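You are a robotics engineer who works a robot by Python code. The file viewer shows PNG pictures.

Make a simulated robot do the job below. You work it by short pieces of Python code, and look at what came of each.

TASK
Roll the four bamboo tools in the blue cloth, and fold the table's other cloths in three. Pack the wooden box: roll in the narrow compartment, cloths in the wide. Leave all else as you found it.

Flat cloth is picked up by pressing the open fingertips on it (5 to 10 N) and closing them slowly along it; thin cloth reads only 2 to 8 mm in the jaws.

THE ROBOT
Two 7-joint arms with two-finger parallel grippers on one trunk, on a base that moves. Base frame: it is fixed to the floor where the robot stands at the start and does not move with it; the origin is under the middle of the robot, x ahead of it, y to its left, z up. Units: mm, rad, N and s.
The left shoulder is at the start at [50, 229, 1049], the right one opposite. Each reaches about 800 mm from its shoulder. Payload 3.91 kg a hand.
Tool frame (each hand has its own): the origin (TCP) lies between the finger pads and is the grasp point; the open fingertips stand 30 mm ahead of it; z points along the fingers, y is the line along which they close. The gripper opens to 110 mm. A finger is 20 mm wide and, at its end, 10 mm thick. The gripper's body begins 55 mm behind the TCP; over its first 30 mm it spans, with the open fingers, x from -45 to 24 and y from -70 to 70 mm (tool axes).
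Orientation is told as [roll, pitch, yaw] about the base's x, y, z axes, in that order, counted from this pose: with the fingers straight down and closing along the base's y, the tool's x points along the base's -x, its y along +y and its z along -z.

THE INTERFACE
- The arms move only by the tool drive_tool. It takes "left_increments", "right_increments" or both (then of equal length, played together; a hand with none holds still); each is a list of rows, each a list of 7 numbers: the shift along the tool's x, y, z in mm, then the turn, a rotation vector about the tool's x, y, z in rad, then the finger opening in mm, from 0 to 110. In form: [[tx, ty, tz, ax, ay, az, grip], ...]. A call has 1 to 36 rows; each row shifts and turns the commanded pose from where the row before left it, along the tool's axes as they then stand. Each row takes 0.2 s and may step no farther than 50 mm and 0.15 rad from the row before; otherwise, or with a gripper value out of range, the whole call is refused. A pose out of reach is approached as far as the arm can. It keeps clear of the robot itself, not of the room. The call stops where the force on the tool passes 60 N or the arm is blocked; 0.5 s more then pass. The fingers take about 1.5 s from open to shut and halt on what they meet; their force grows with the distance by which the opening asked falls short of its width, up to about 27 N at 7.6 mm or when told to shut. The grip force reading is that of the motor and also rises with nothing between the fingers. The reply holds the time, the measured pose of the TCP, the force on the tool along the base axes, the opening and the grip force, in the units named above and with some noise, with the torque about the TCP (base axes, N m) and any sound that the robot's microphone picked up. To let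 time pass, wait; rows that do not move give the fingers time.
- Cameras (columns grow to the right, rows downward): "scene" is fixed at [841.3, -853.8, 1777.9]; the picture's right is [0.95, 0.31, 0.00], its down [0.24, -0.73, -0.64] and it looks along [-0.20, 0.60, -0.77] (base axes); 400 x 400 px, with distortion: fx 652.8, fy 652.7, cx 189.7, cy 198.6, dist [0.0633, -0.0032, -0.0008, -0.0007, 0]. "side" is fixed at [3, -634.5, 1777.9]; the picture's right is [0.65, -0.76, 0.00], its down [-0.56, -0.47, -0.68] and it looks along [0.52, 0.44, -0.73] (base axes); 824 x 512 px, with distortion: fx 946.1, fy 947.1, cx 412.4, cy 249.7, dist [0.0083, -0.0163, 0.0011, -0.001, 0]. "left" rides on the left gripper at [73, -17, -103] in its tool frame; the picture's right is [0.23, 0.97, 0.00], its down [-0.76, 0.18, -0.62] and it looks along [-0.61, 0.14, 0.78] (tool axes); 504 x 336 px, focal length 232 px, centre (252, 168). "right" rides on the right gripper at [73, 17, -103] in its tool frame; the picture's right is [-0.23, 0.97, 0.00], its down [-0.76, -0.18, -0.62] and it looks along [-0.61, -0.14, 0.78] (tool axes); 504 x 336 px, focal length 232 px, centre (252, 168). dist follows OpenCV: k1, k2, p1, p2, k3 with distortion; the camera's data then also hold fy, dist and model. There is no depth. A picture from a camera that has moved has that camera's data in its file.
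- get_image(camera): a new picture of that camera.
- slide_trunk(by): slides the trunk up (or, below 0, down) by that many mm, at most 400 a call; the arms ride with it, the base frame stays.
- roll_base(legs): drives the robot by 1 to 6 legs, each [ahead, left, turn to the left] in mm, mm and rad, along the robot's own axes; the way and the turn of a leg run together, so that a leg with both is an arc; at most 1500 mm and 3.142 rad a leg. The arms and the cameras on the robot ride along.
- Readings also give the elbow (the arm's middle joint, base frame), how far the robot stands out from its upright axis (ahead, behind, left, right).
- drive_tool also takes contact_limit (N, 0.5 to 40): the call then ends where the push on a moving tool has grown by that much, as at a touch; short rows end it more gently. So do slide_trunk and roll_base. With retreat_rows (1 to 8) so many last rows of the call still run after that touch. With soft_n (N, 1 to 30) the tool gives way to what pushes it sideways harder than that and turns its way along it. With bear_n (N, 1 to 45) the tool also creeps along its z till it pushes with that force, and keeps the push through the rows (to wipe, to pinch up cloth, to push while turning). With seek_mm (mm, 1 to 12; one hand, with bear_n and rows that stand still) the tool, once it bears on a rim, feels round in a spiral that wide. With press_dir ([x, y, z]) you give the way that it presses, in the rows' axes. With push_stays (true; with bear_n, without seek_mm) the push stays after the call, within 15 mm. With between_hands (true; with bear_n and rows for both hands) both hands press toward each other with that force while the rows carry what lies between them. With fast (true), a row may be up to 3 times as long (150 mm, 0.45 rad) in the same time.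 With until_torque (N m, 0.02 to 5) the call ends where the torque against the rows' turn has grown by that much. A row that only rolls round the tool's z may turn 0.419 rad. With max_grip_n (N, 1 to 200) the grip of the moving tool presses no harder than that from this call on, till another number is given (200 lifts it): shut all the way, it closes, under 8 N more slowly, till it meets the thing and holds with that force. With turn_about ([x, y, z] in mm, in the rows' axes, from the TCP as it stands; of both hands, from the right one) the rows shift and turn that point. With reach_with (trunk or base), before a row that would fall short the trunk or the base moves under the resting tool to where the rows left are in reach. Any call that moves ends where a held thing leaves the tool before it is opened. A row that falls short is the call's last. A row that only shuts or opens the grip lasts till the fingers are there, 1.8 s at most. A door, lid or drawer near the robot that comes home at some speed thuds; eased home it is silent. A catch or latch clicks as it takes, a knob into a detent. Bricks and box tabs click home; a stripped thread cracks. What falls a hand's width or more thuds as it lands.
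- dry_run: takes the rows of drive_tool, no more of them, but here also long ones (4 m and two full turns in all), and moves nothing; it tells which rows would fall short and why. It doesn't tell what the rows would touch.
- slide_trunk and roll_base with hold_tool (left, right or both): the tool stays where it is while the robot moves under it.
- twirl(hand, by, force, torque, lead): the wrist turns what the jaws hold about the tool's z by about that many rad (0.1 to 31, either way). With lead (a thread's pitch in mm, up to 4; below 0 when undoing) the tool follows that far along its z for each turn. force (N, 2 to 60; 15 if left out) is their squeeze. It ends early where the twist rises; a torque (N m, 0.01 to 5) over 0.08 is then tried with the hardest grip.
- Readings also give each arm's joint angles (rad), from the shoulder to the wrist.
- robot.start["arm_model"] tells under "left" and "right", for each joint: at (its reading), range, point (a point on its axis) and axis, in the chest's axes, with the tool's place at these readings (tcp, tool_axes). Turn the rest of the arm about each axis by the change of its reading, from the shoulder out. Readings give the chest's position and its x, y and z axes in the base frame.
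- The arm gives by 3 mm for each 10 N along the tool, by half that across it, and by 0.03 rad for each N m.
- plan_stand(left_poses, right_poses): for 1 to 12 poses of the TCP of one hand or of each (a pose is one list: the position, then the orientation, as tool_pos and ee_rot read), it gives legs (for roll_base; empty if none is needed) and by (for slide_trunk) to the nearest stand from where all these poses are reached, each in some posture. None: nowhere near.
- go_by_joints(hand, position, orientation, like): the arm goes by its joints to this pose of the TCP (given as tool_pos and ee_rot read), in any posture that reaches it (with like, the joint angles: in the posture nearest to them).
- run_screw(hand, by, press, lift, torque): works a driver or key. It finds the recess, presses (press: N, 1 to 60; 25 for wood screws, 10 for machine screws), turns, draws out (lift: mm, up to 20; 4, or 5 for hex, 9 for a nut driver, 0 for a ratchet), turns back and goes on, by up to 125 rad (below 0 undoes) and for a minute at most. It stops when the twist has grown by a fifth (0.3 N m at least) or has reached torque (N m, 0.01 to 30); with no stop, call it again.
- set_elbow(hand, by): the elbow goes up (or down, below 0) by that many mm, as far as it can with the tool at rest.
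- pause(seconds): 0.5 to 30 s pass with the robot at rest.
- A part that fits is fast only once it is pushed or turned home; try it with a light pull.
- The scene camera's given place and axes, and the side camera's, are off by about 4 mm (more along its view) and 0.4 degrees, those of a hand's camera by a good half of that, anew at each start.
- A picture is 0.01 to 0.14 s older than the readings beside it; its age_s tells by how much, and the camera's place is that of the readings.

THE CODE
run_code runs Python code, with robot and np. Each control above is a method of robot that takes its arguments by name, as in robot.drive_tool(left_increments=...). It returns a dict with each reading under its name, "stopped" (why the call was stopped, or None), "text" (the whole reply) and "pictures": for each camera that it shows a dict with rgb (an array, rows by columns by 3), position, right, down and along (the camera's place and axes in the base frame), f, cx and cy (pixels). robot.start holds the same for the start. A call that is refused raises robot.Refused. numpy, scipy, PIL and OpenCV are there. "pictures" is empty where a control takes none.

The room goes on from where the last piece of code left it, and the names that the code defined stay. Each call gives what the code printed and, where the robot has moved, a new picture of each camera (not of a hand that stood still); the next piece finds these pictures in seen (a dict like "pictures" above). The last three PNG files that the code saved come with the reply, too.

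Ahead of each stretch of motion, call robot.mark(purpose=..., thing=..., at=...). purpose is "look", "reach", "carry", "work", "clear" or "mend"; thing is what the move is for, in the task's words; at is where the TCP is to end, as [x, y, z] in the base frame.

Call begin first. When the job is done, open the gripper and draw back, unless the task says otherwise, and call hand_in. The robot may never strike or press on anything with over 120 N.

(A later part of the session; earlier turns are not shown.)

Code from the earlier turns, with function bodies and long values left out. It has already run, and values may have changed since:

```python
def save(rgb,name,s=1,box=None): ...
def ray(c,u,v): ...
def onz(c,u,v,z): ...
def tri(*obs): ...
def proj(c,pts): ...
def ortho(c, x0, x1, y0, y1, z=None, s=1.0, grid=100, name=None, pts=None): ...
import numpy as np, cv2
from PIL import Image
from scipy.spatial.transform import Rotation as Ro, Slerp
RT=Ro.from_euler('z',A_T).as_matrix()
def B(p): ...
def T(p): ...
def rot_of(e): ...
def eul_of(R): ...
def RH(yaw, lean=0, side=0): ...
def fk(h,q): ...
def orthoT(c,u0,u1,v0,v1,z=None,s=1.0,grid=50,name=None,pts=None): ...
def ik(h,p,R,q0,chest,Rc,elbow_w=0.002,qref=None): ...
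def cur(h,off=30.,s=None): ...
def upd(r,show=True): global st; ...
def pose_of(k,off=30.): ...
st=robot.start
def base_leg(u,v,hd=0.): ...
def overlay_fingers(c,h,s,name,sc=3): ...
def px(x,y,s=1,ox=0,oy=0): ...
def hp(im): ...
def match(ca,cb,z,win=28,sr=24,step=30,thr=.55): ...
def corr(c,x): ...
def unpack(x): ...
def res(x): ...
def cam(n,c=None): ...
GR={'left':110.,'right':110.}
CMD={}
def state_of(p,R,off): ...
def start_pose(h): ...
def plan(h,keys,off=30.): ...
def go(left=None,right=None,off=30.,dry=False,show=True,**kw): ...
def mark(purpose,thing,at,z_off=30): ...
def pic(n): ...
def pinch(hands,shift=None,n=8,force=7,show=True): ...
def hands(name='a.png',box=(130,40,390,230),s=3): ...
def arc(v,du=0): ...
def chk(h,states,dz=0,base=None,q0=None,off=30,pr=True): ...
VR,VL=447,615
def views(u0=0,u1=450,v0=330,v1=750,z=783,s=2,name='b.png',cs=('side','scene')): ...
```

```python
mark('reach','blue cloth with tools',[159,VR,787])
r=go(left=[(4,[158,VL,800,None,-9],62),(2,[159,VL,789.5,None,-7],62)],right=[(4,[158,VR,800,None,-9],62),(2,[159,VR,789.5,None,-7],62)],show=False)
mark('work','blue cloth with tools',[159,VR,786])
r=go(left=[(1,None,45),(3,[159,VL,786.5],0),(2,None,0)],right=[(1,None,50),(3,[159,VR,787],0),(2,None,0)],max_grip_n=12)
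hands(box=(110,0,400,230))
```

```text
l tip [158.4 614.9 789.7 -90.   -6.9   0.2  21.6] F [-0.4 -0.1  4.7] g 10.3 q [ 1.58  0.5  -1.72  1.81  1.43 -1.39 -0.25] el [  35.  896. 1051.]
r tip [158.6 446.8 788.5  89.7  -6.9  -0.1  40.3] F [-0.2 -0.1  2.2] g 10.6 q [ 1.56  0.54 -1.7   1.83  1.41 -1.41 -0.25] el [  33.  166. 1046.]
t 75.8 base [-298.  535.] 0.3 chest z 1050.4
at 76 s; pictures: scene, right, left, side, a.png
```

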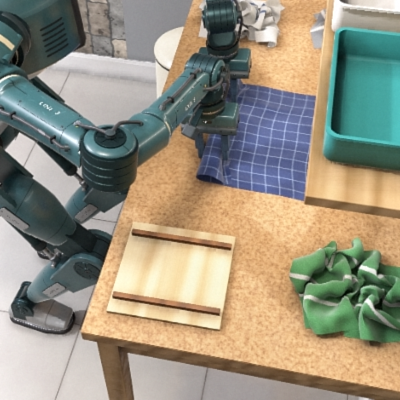

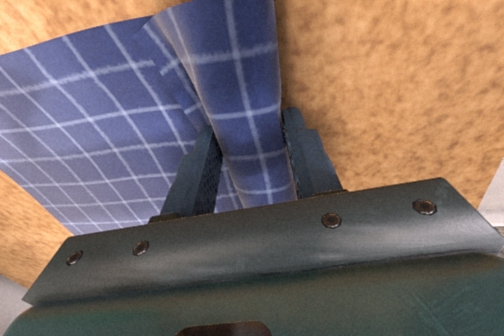

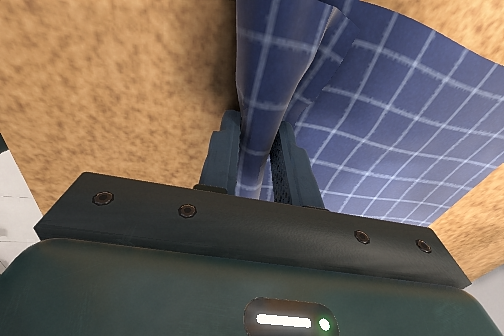

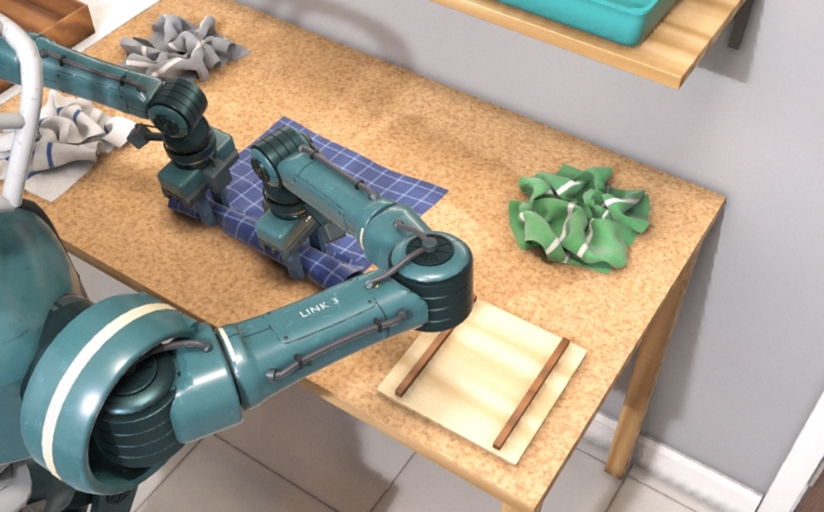

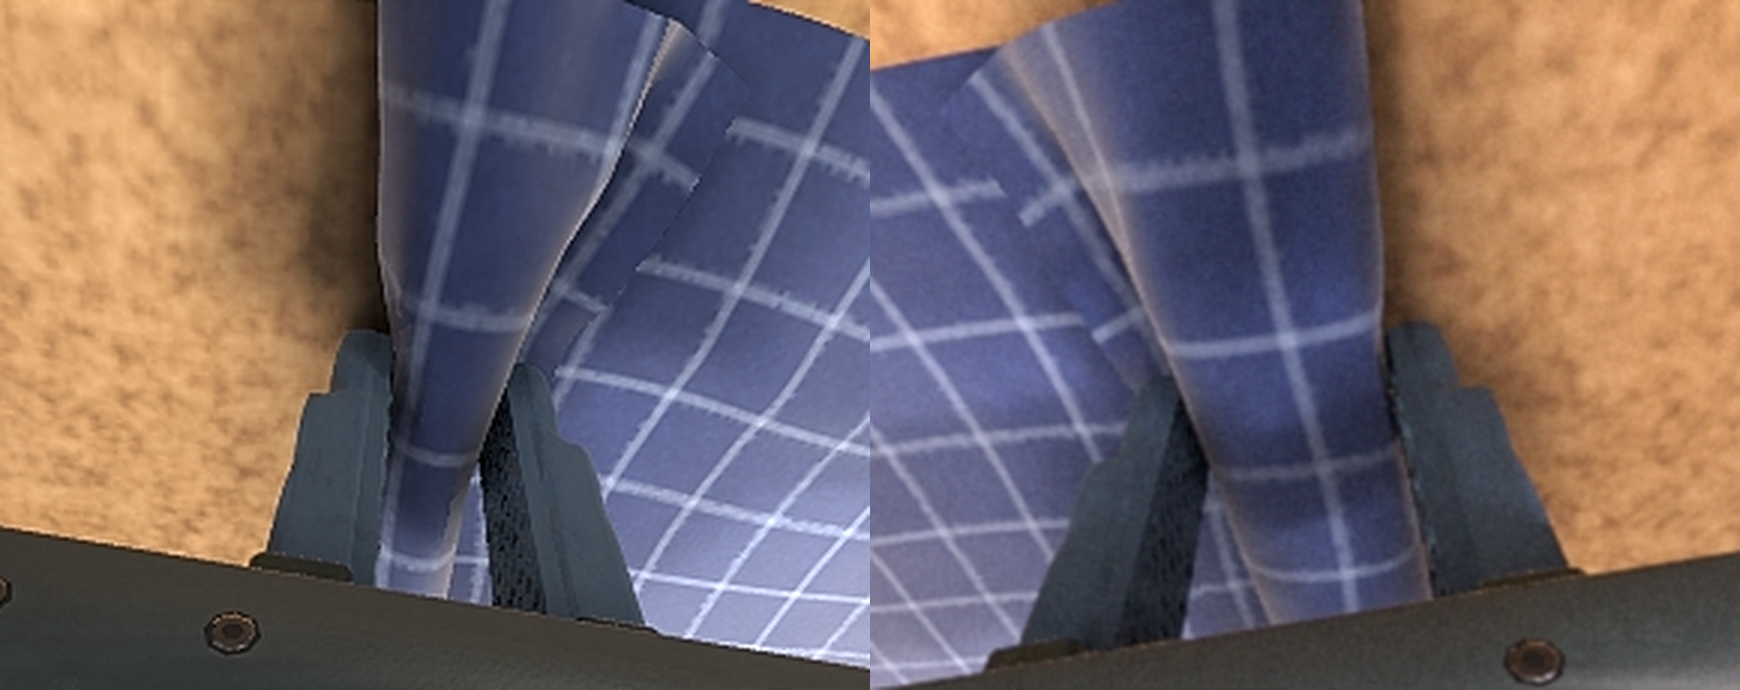

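```python
mark('mend','blue cloth with tools',[159,VL,785.5])
r=go(left=[(1,None,29)],show=False)
r=go(left=[(2,[159,VL,786,None,-7],29)])
r=go(left=[(1,None,0)])
```

```text
l tip [159.8 615.2 784.7 -89.9  -6.9   0.1  29.4] F [0.1 0.5 1.4] g 0.1 q [ 1.58  0.5  -1.73  1.8   1.42 -1.39 -0.25] el [  35.  896. 1049.]
r tip [158.7 447.  788.5  89.7  -6.8  -0.1  40.3] F [-0.2 -0.3  1.8] g 10.1 q [ 1.56  0.54 -1.7   1.83  1.42 -1.41 -0.25] el [  33.  166. 1046.]
t 77.5 base [-298.  535.] 0.3 chest z 1050.4
l tip [159.4 615.6 784.4 -89.9  -7.   -0.   21.4] F [-1.  -0.1  2.2] g 10.3 q [ 1.58  0.5  -1.73  1.8   1.42 -1.39 -0.25] el [  35.  896. 1049.]
r tip [158.4 447.  788.9  89.7  -6.8  -0.1  40.1] F [-0.4 -0.6  2.5] g 9.8 q [ 1.56  0.54 -1.7   1.83  1.42 -1.41 -0.25] el [  33.  166. 1046.]
t 78.8 base [-298.  535.] 0.3 chest z 1050.3
at 79 s; pictures: scene, left, side
```

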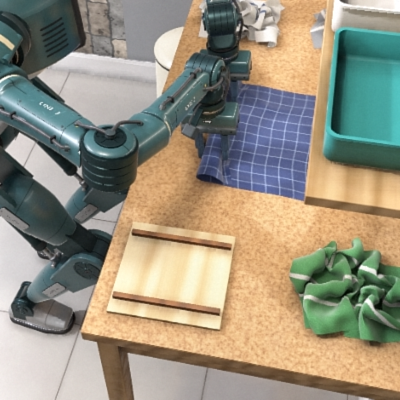

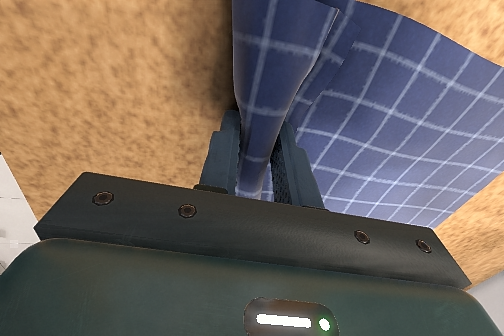

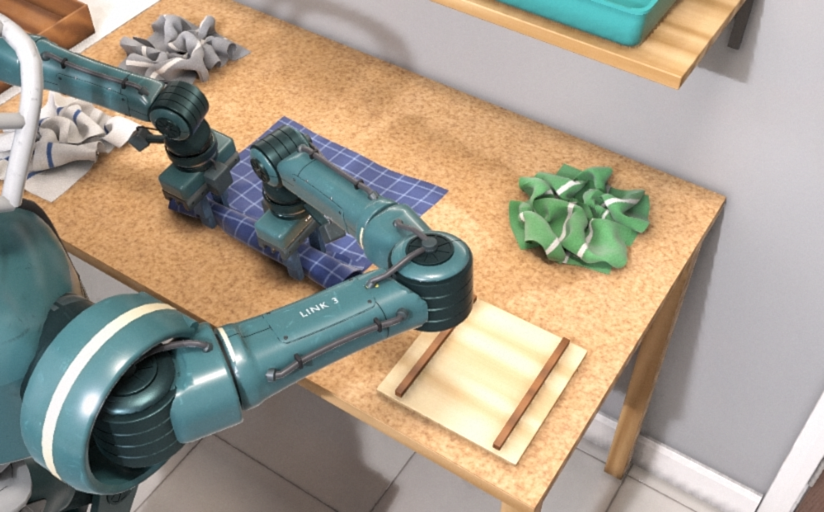

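```python
def turn_keys(h,c0,c1,l1,n=9,z0=785.5):
    s=cur(h);l0=s[4];w=s[6]
    a=np.radians(l0);rel=np.array([s[0]-c0[0],s[2]-c0[1]])
    ks=[]
    for f,m in ((.3,3),(.7,3),(1,3)):
        l=l0+(l1-l0)*f;d=np.radians(l-l0)
        rr=np.array([rel[0]*np.cos(d)+rel[1]*np.sin(d),-rel[0]*np.sin(d)+rel[1]*np.cos(d)])
        cu=c0[0]+(c1[0]-c0[0])*f;cz=c0[1]+(c1[1]-c0[1])*np.sin(f*np.pi/2)
        ks.append((m,[cu+rr[0],s[1],cz+rr[1],-90 if h=='left' else 90,l,0]))
    return ks
mark('work','blue cloth with tools',[107,VR,809])
kl,kr=[turn_keys(h,(158,795.5),(112,814),52) for h in ('left','right')]
print(np.array([k[1] for k in kr]))
go(left=kl,right=kr,dry=True)
r=go(left=kl,right=kr)
hands(box=(110,0,400,230))
```

```text
[[142.6  447.02 797.49  90.    10.83   0.  ]
 [121.78 447.02 806.75  90.    34.35   0.  ]
 [106.58 447.02 810.23  90.    52.     0.  ]]
10 rows, max step 4.4 0.129
every row is in reach
l tip [103.7 615.7 806.5 -90.3  52.1   0.3  21.4] F [-0.2 -0.2 -1.9] g 10.8 q [ 1.44  0.21 -1.72  1.    2.22 -1.99 -0.71] el [  57.  811. 1006.]
r tip [106.5 446.8 809.1  89.9  52.1   0.1  39.1] F [-0.5 -0.6 -0.6] g 10.5 q [ 1.47  0.24 -1.77  1.01  2.26 -1.98 -0.72] el [  60.  254. 1015.]
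t 81.8 base [-298.  535.] 0.3 chest z 1049.5
at 82 s; pictures: scene, right, left, side, a.png
```

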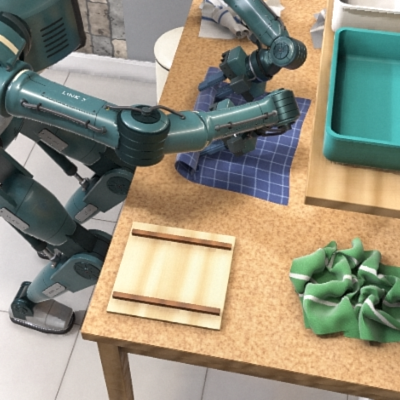

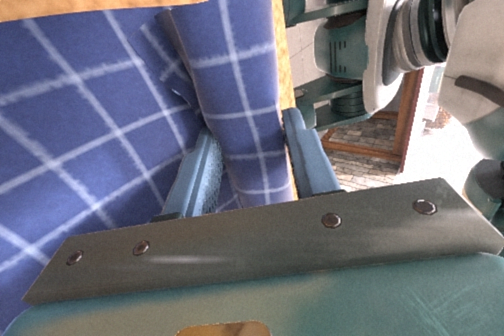

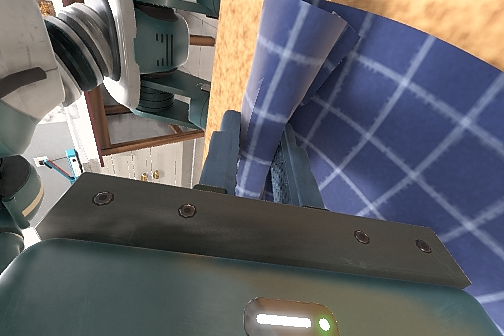

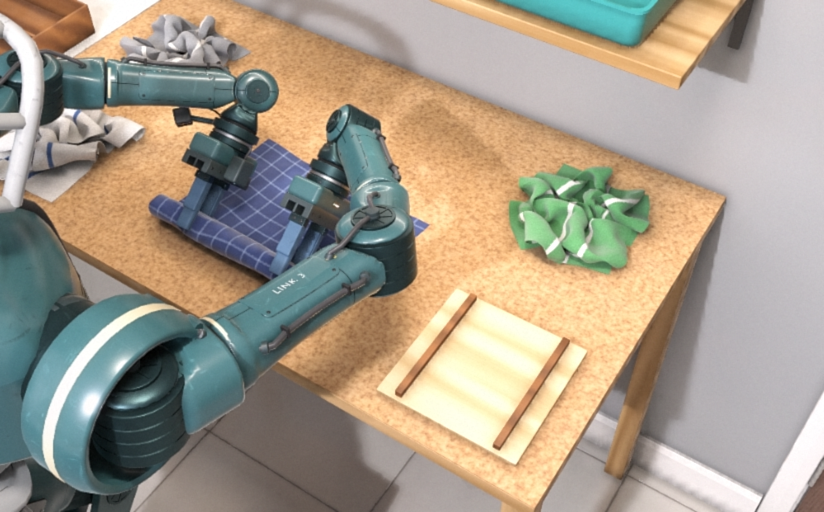

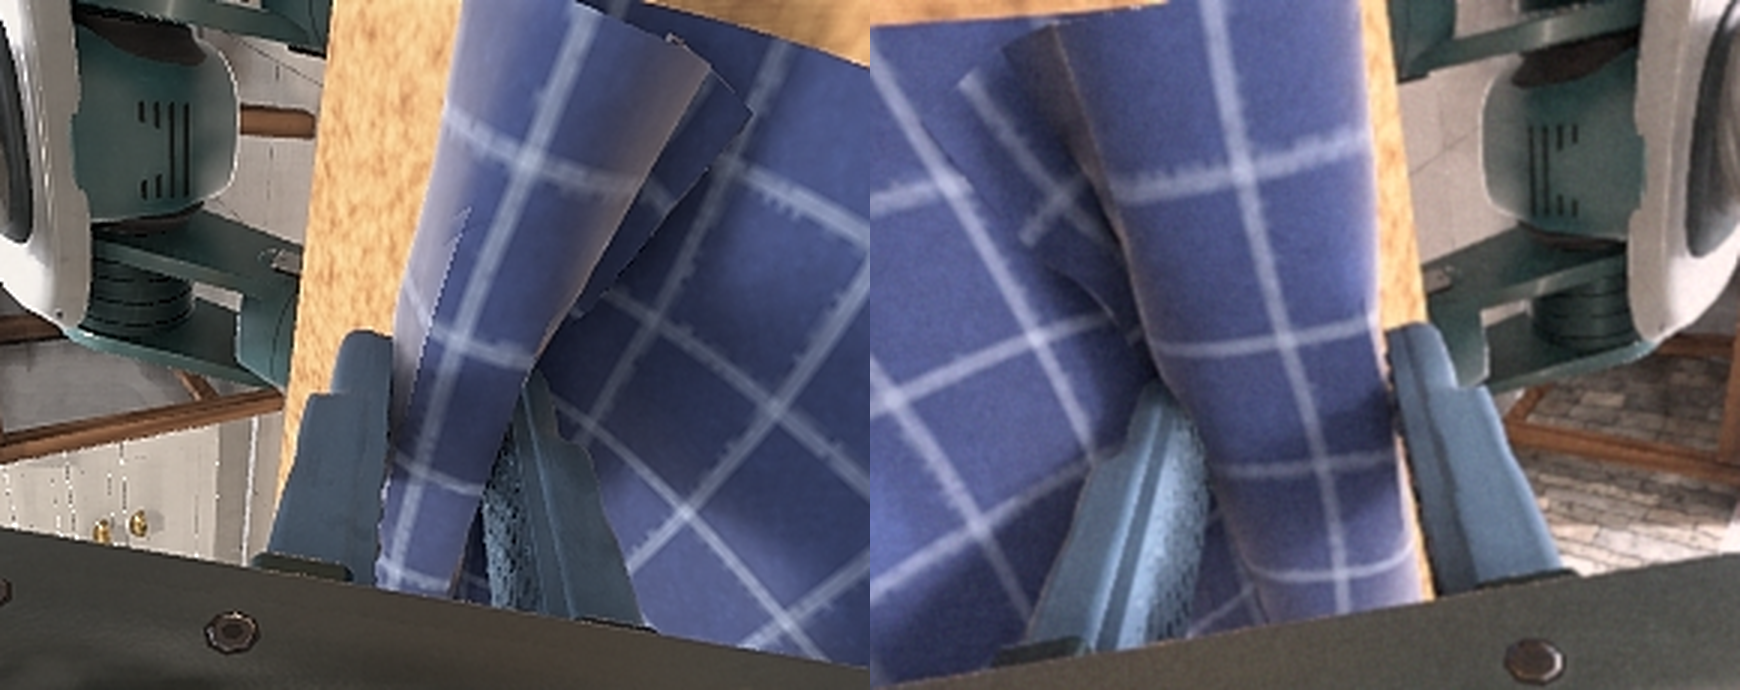

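```python
def NF(h):
    s=cur(h);a=np.radians(s[4]);d=np.array([np.cos(a),-np.sin(a)])*s[6]/2;c=s[[0,2]]
    return c-d,c+d
def nf(h,n,N,F,v=None):
    N=np.array(N,float);F=np.array(F,float);c=(N+F)/2;d=F-N
    return (n,[c[0],v,c[1],-90 if h=='left' else 90,np.degrees(np.arctan2(-d[1],d[0])),0],float(np.linalg.norm(d)))
def go_delay(left,right,**kw):
    """like go, from a clamp: grip starts at the measured opening and lags one row"""
    a={};ps={};N=None
    for h in ('left','right'): GR[h]=st[h+'_opening']
    for it in range(30):
        for h,k in (('left',left),('right',right)): a[h+'_increments'],ps[h]=plan(h,k,30.,N)
        A=np.vstack(list(a.values()))
        if np.linalg.norm(A[:,:3],axis=1).max()<48 and np.linalg.norm(A[:,3:6],axis=1).max()<.145: break
        N=len(A)//2+1
    for h in ps:
        rows=a[h+'_increments'];g=[r[6] for r in rows];rows.append([0.]*7)
        for i,r_ in enumerate(rows): r_[6]=0. if i==0 else max(g[i-1],st[h+'_opening']+3.5)
        GR[h]=rows[-1][6];CMD[h]=ps[h][-1]
    return upd(robot.drive_tool(**a,**kw))
print(NF('left'),NF('right'))
mark('work','blue cloth with tools',[160,VR,801])
r=go_delay([nf('left',4,(104,812),(143,792)),nf('left',5,(130,807),(194,790))],[nf('right',4,(103,818),(145,792)),nf('right',5,(130,813),(194,790))])
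hands(box=(110,0,400,230))
save(pic('scene')['rgb'],'b.png',6,(150,60,320,210))
```

```text
(array([ 97.13, 814.91]), array([110.29, 798.02])) (array([ 94.46, 824.49]), array([118.49, 793.64]))
l tip [161.9 615.9 799.3 -90.2  14.9   0.   66.6] F [-0.8  0.2  0. ] g 0.0 q [ 1.6   0.38 -1.73  1.42  1.84 -1.56 -0.56] el [  48.  861. 1055.]
r tip [162.2 446.1 801.1  90.2  19.8  -0.2  67.8] F [-0.2 -0.4 -0.6] g 0.0 q [ 1.61  0.37 -1.78  1.34  1.94 -1.59 -0.63] el [  52.  214. 1059.]
t 84.9 base [-298.  535.] 0.3 chest z 1050.4
at 85 s; pictures: scene, right, left, side, a.png, b.png
```

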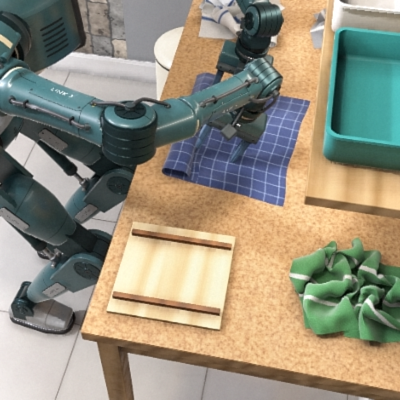

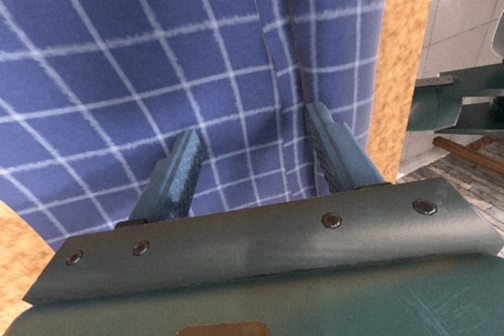

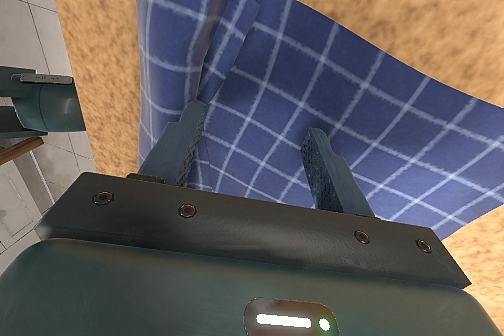

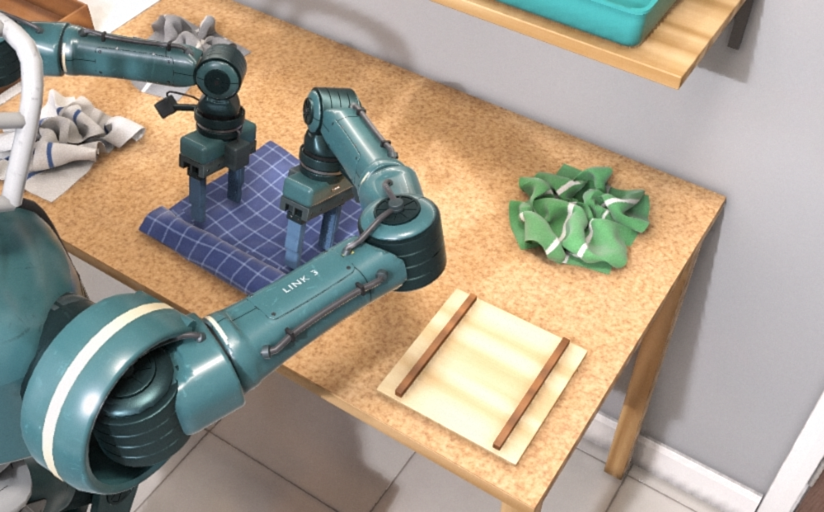

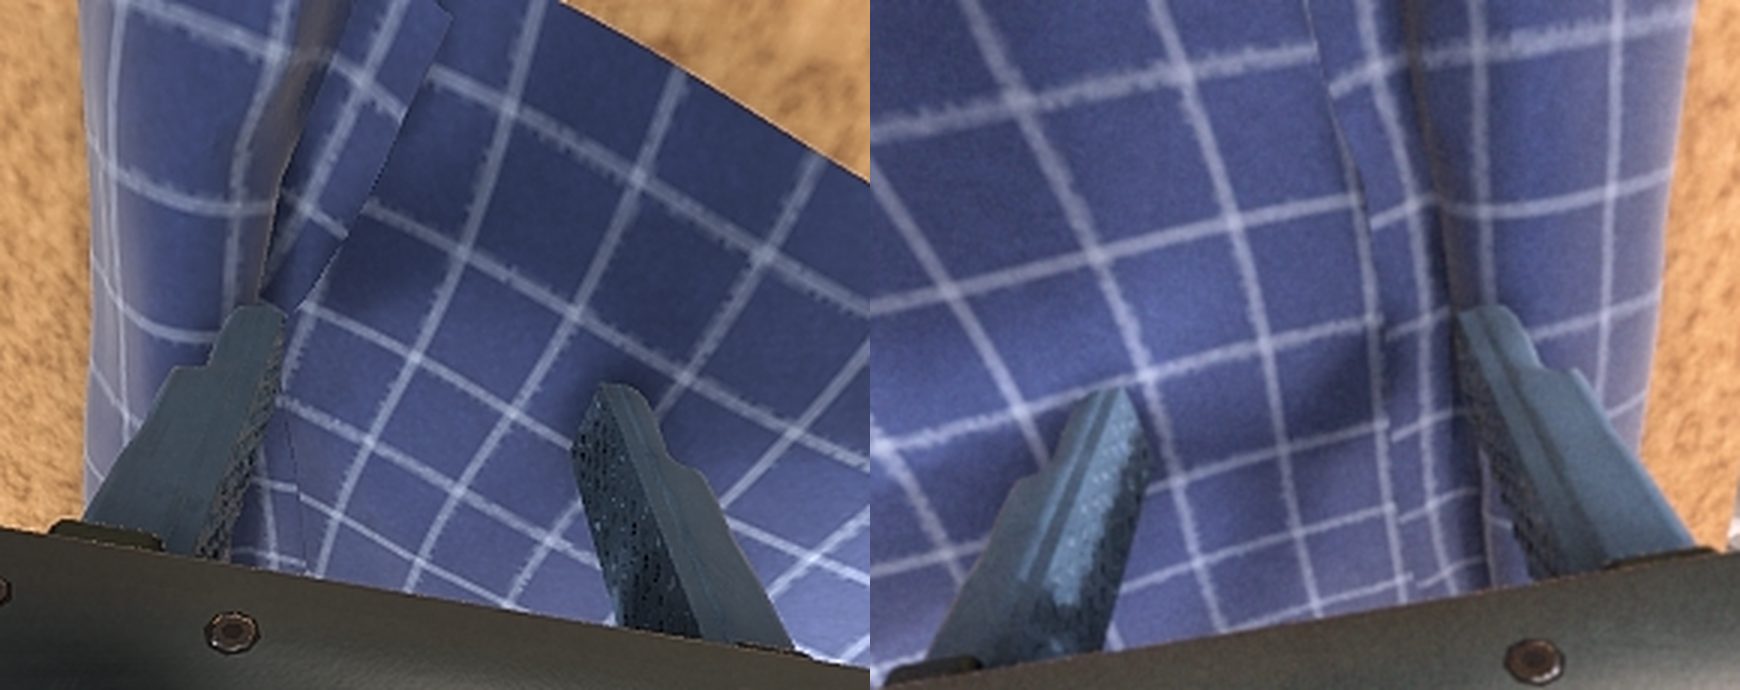

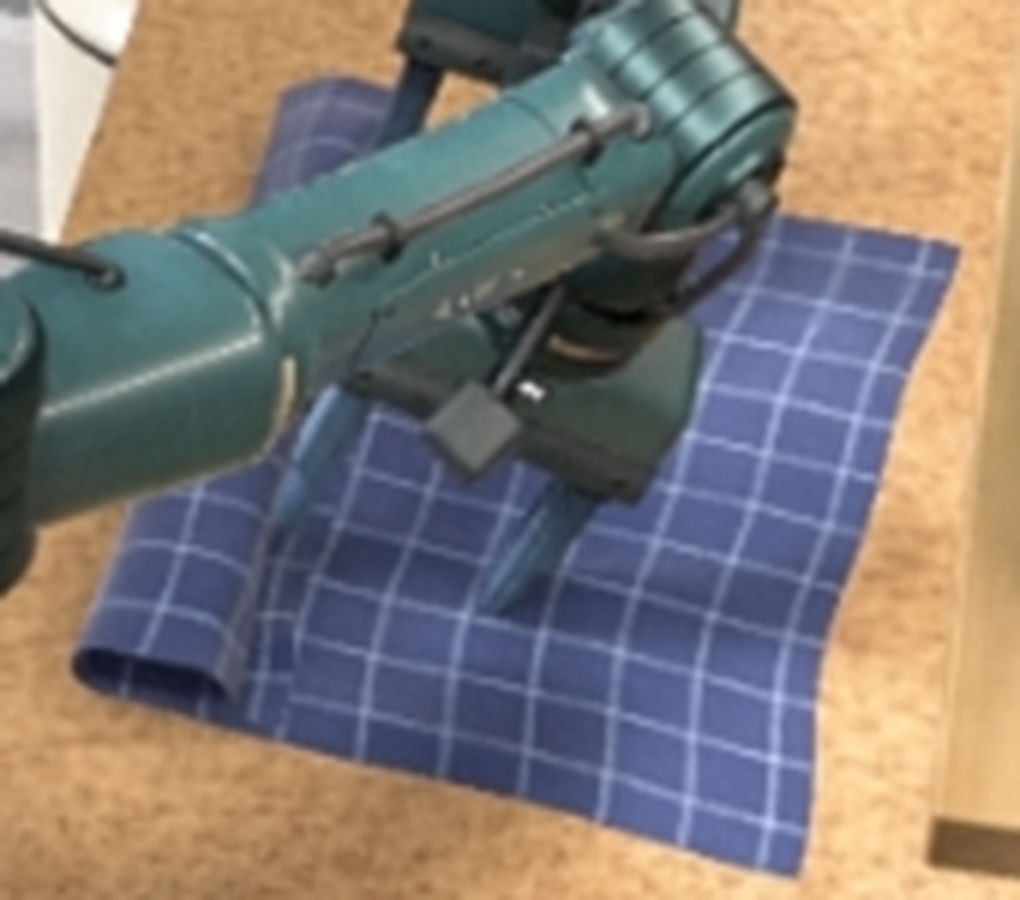

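```python
views(z=795,cs=('left','right'),u0=20,u1=260,s=2,name='a.png')
views(z=790,cs=('side','scene'),u0=20,u1=400,s=2,name='b.png')
```

```text
at 85 s; pictures: a.png, b.png
```

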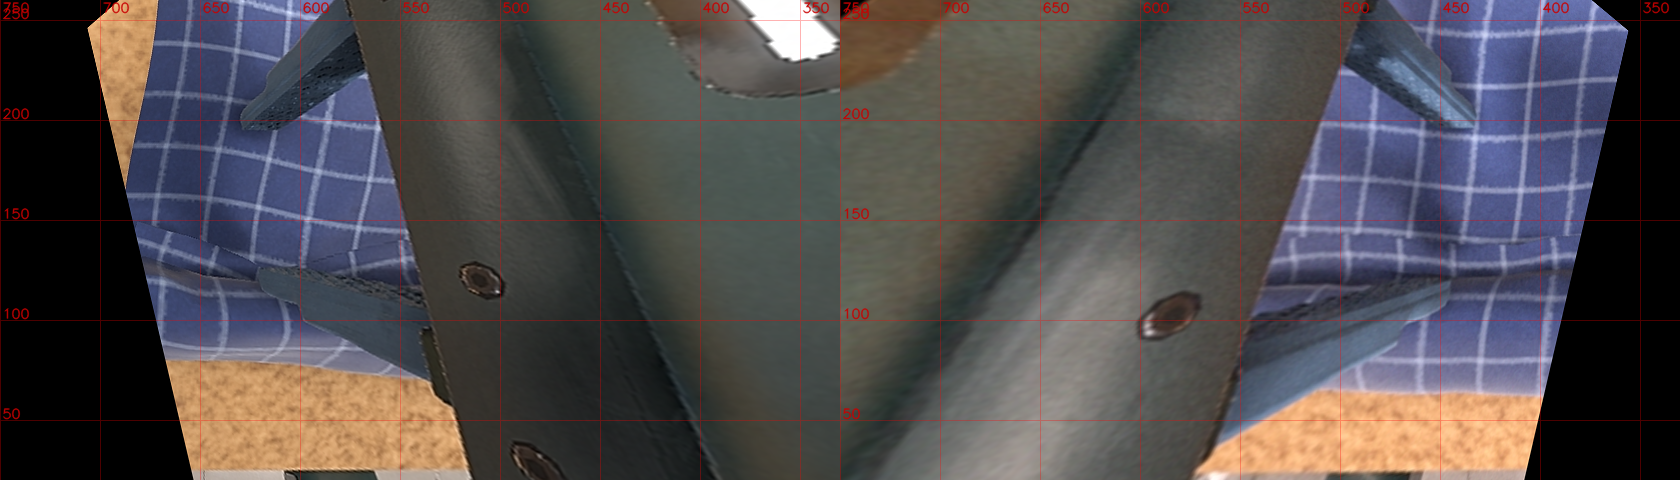

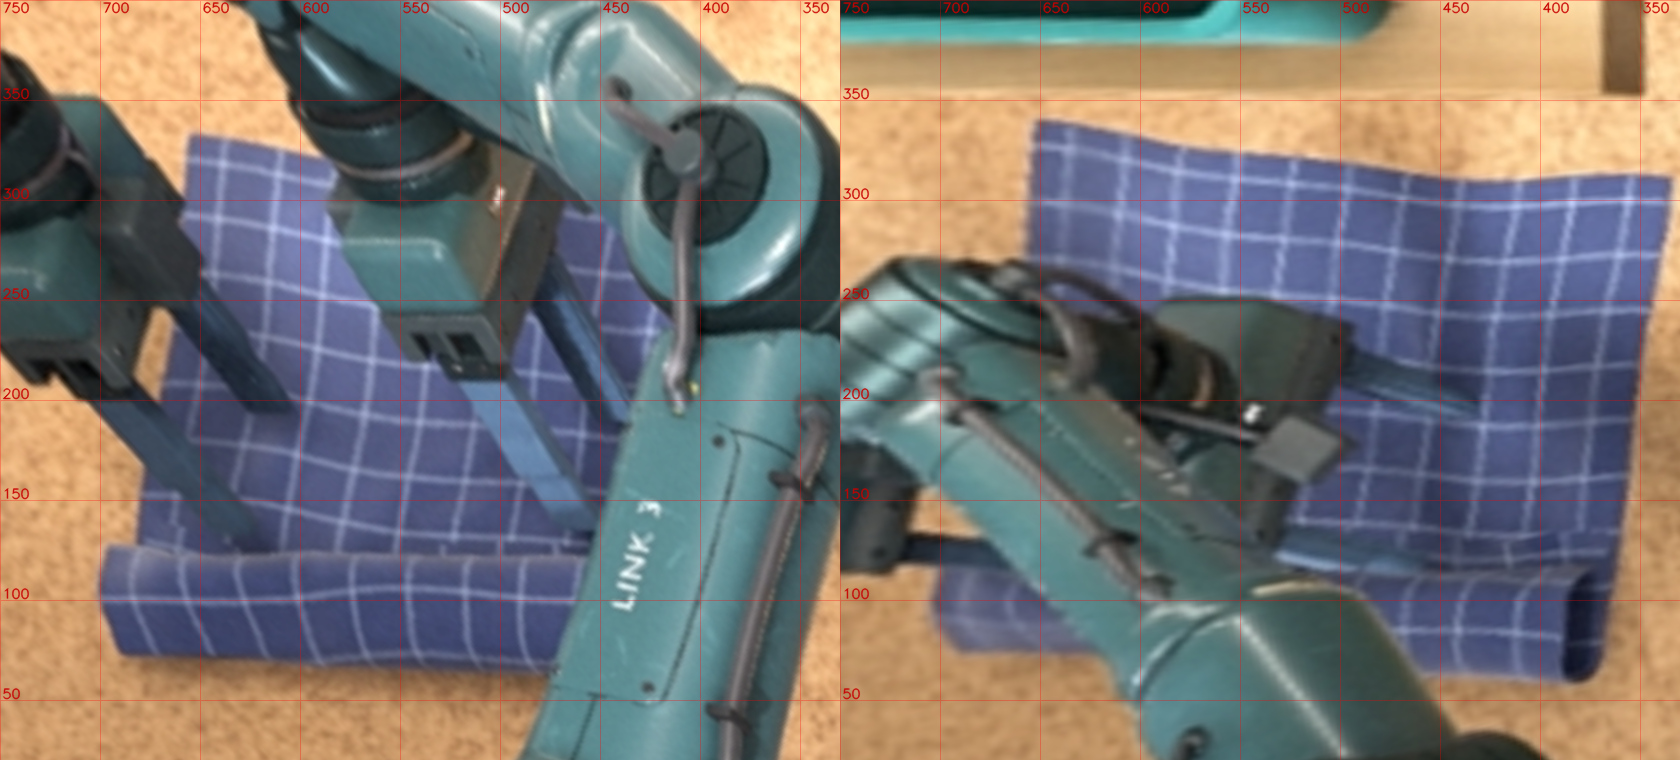

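```python
VR,VL=450,590
mark('reach','blue cloth with tools',[92,VR,786])
r=go(left=[(3,[148,608,824,-90,10,0],68),(4,[98,VL,820,-90,-2],68),(4,[96,VL,786,-90,-3],68)],
     right=[(3,[148,447,826,90,13,0],72),(4,[94,VR,822,90,-2],74),(4,[92,VR,786,90,-3],74)])
mark('work','blue cloth with tools',[94,VR,785])
r=go(left=[(2,[96,VL,785],0),(2,None,0)],right=[(2,[94,VR,785],0),(2,None,0)],max_grip_n=18) if False else None
GR['left']=GR['right']=0.
r=go(left=[(2,[96,VL,785.5],0),(4,None,0)],right=[(2,[94,VR,785.5],0),(4,None,0)],max_grip_n=18)
hands(box=(110,0,400,230))
```

```text
l tip [ 96.2 589.6 785.4 -89.9  -3.2  -0.2  66.6] F [-0.2  0.  -0.1] g 0.1 q [ 1.65  0.44 -1.8   1.94  1.51 -1.36 -0.06] el [  41.  879. 1069.]
r tip [ 91.9 450.6 785.7  90.   -3.   -0.   73.9] F [-0.2 -0.2 -0.4] g 0.0 q [ 1.7   0.54 -1.86  2.02  1.52 -1.32 -0.09] el [  30.  163. 1079.]
t 87.5 base [-298.  535.] 0.3 chest z 1050.4
l tip [ 95.8 590.1 785.3 -89.9  -3.2  -0.2  22.7] F [-0.4 -0.1  0.7] g 4.0 q [ 1.65  0.44 -1.8   1.95  1.51 -1.36 -0.06] el [  41.  880. 1068.]
r tip [ 94.1 450.1 785.6  90.   -3.   -0.   39.7] F [-0.7 -0.4  0. ] g 15.6 q [ 1.7   0.55 -1.86  2.01  1.52 -1.32 -0.1 ] el [  30.  163. 1079.]
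t 89.1 base [-298.  535.] 0.3 chest z 1050.4
at 90 s; pictures: scene, right, left, side, a.png
```

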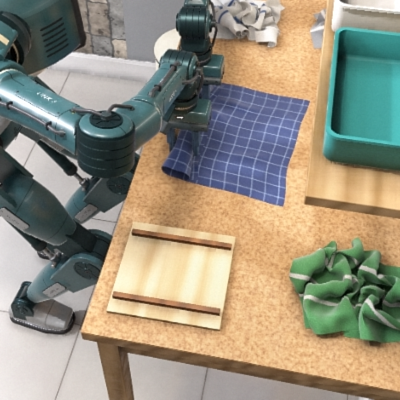

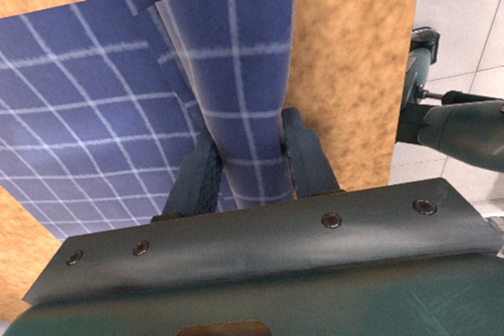

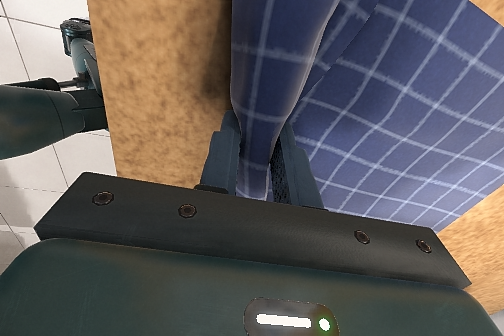

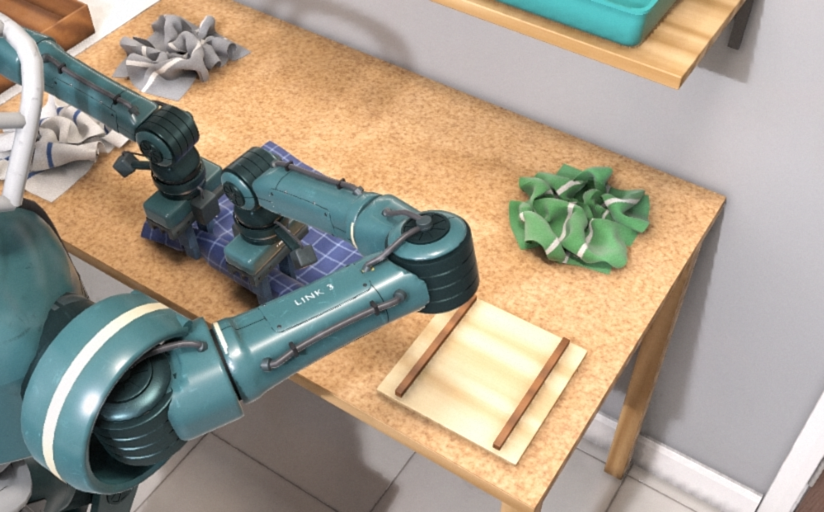

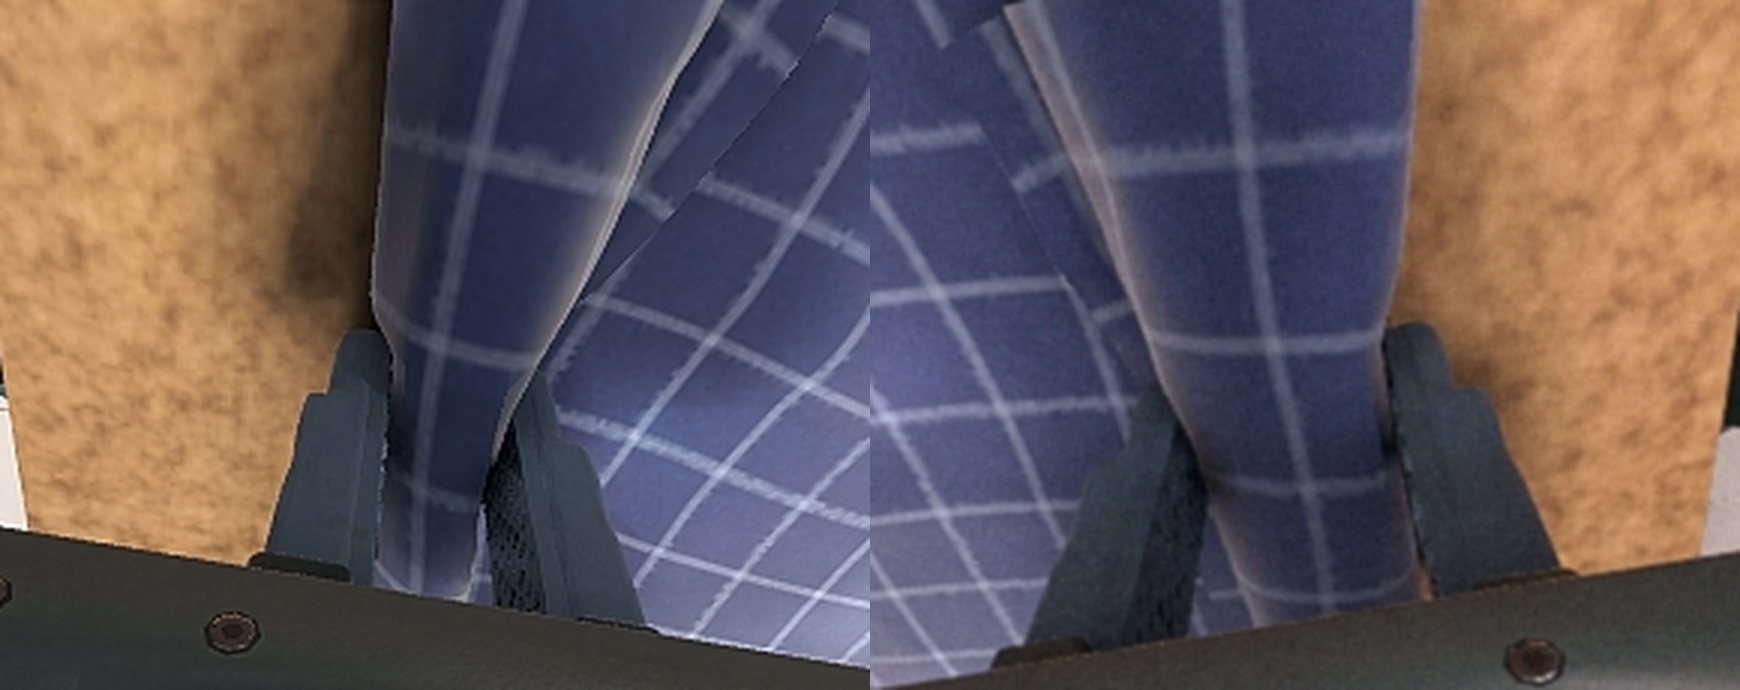

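```python
CU,CZ=102.,826.
kl,kr=[turn_keys(h,(95,795.5),(CU,CZ),52) for h in ('left','right')]
for ks in (kl,kr):
    for k,f in zip(ks,(.3,.7,1)): k[1][1]-=12*f
VR,VL=438,578
mark('work','blue cloth with tools',[CU-8,VR,CZ-6])
r=go(left=kl,right=kr)
if r['left_opening']>18 and r['left_gripper_force']>8:
    r=go(right=[(1,None,57)],show=False)
    r=go(right=[(4,[CU,VR,CZ,90,28,0]),(8,[CU,VR,CZ,90,-39,0])],off=16)
hands(box=(110,0,400,230))
save(pic('scene')['rgb'],'b.png',6,(130,60,300,210))
```

```text
l tip [ 93.7 578.4 819.5 -89.7  52.1   0.1  20.4] F [-0.6  1.1 -1.6] g 16.0 q [ 1.44  0.14 -1.69  1.    2.25 -1.97 -0.62] el [  60.  789. 1010.]
r tip [ 93.3 438.9 821.7  89.9  52.2   0.2  18.9] F [-0.2 -1.5  1.4] g 14.8 q [ 1.49  0.3  -1.77  1.13  2.28 -1.96 -0.67] el [  57.  236. 1024.]
t 92.5 base [-298.  535.] 0.3 chest z 1052.0
l tip [ 96.3 579.9 816.4 -89.5  50.9   0.2  21. ] F [  8.    2.1 -10.1] g 17.8 q [ 1.45  0.14 -1.7   1.    2.24 -1.96 -0.62] el [  60.  790. 1010.]
r tip [101.6 439.7 823.3  90.2 -37.9  -0.8  56.9] F [-18.1  -2.5  23. ] g 0.0 q [ 1.79  0.55 -2.    2.41  0.82 -1.45  0.43] el [  26.  161. 1101.]
t 97.3 base [-298.  535.] 0.3 chest z 1050.8
at 98 s; pictures: scene, right, left, side, a.png, b.png
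```

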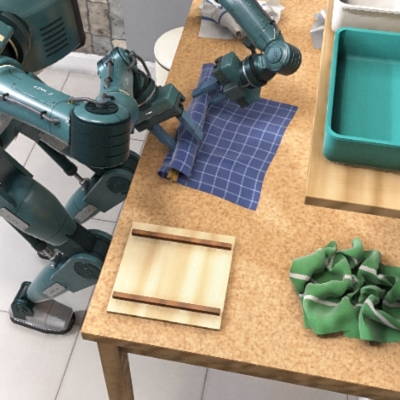

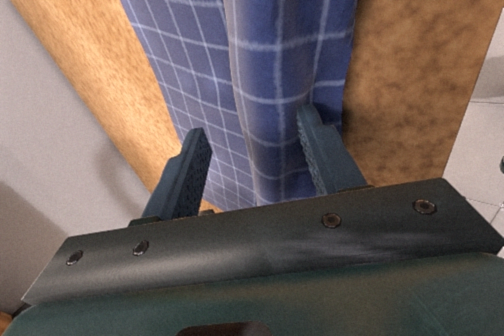

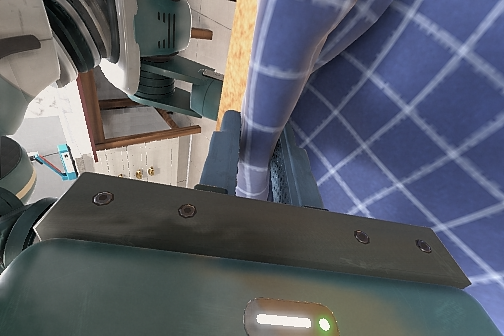

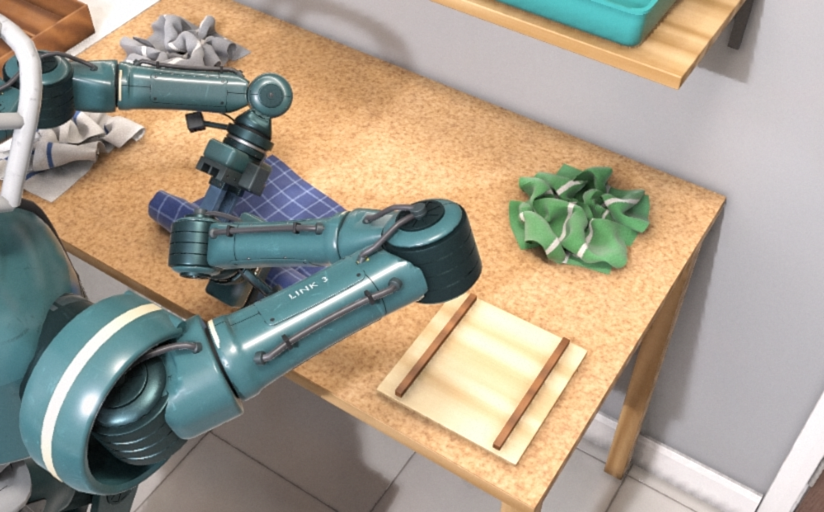

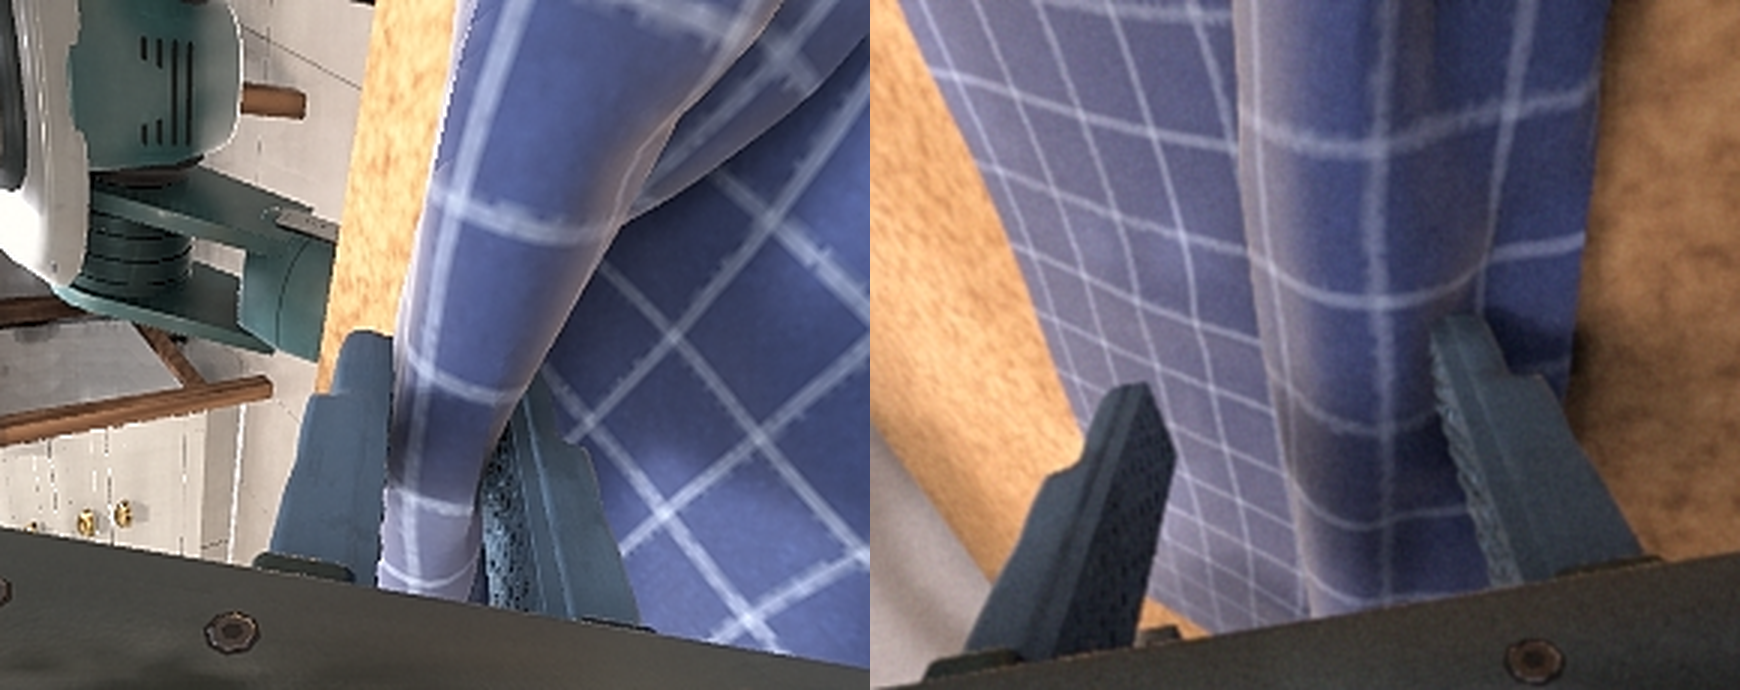

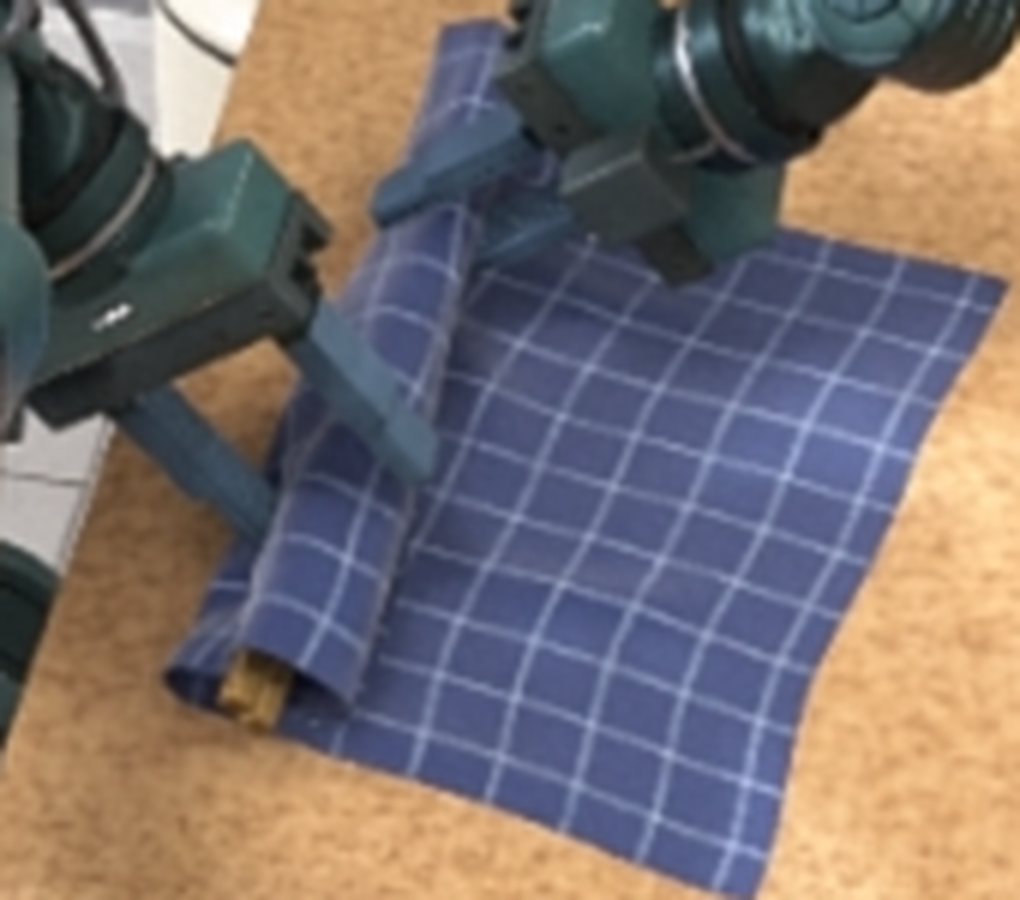

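```python
def avg(n,k=6):
    cs=[pic(n) for i in range(k)];c=dict(cs[-1]);c['rgb']=np.mean([x['rgb'] for x in cs],0).astype(np.uint8);return c
Sx=seen['scene'];save(Sx['rgb'],'a.png',14,(145,130,225,200))
save(seen['right']['rgb'],'b.png',3)
save(seen['left']['rgb'],'c.png',3)
c=cam('scene')
for z in (785,795,805): print(z,T(onz(c,*px(250,715,6,130,60),z)).round(),T(onz(c,*px(255,660,6,130,60),z+20)).round(),T(onz(c,*px(165,675,6,130,60),z)).round())
```

```text
785 [ 82. 365. 785.] [ 83. 373. 805.] [ 50. 378. 785.]
795 [ 84. 357. 795.] [ 85. 364. 815.] [ 52. 369. 795.]
805 [ 86. 348. 805.] [ 87. 355. 825.] [ 55. 360. 805.]
at 98 s; pictures: a.png, b.png, c.png
```

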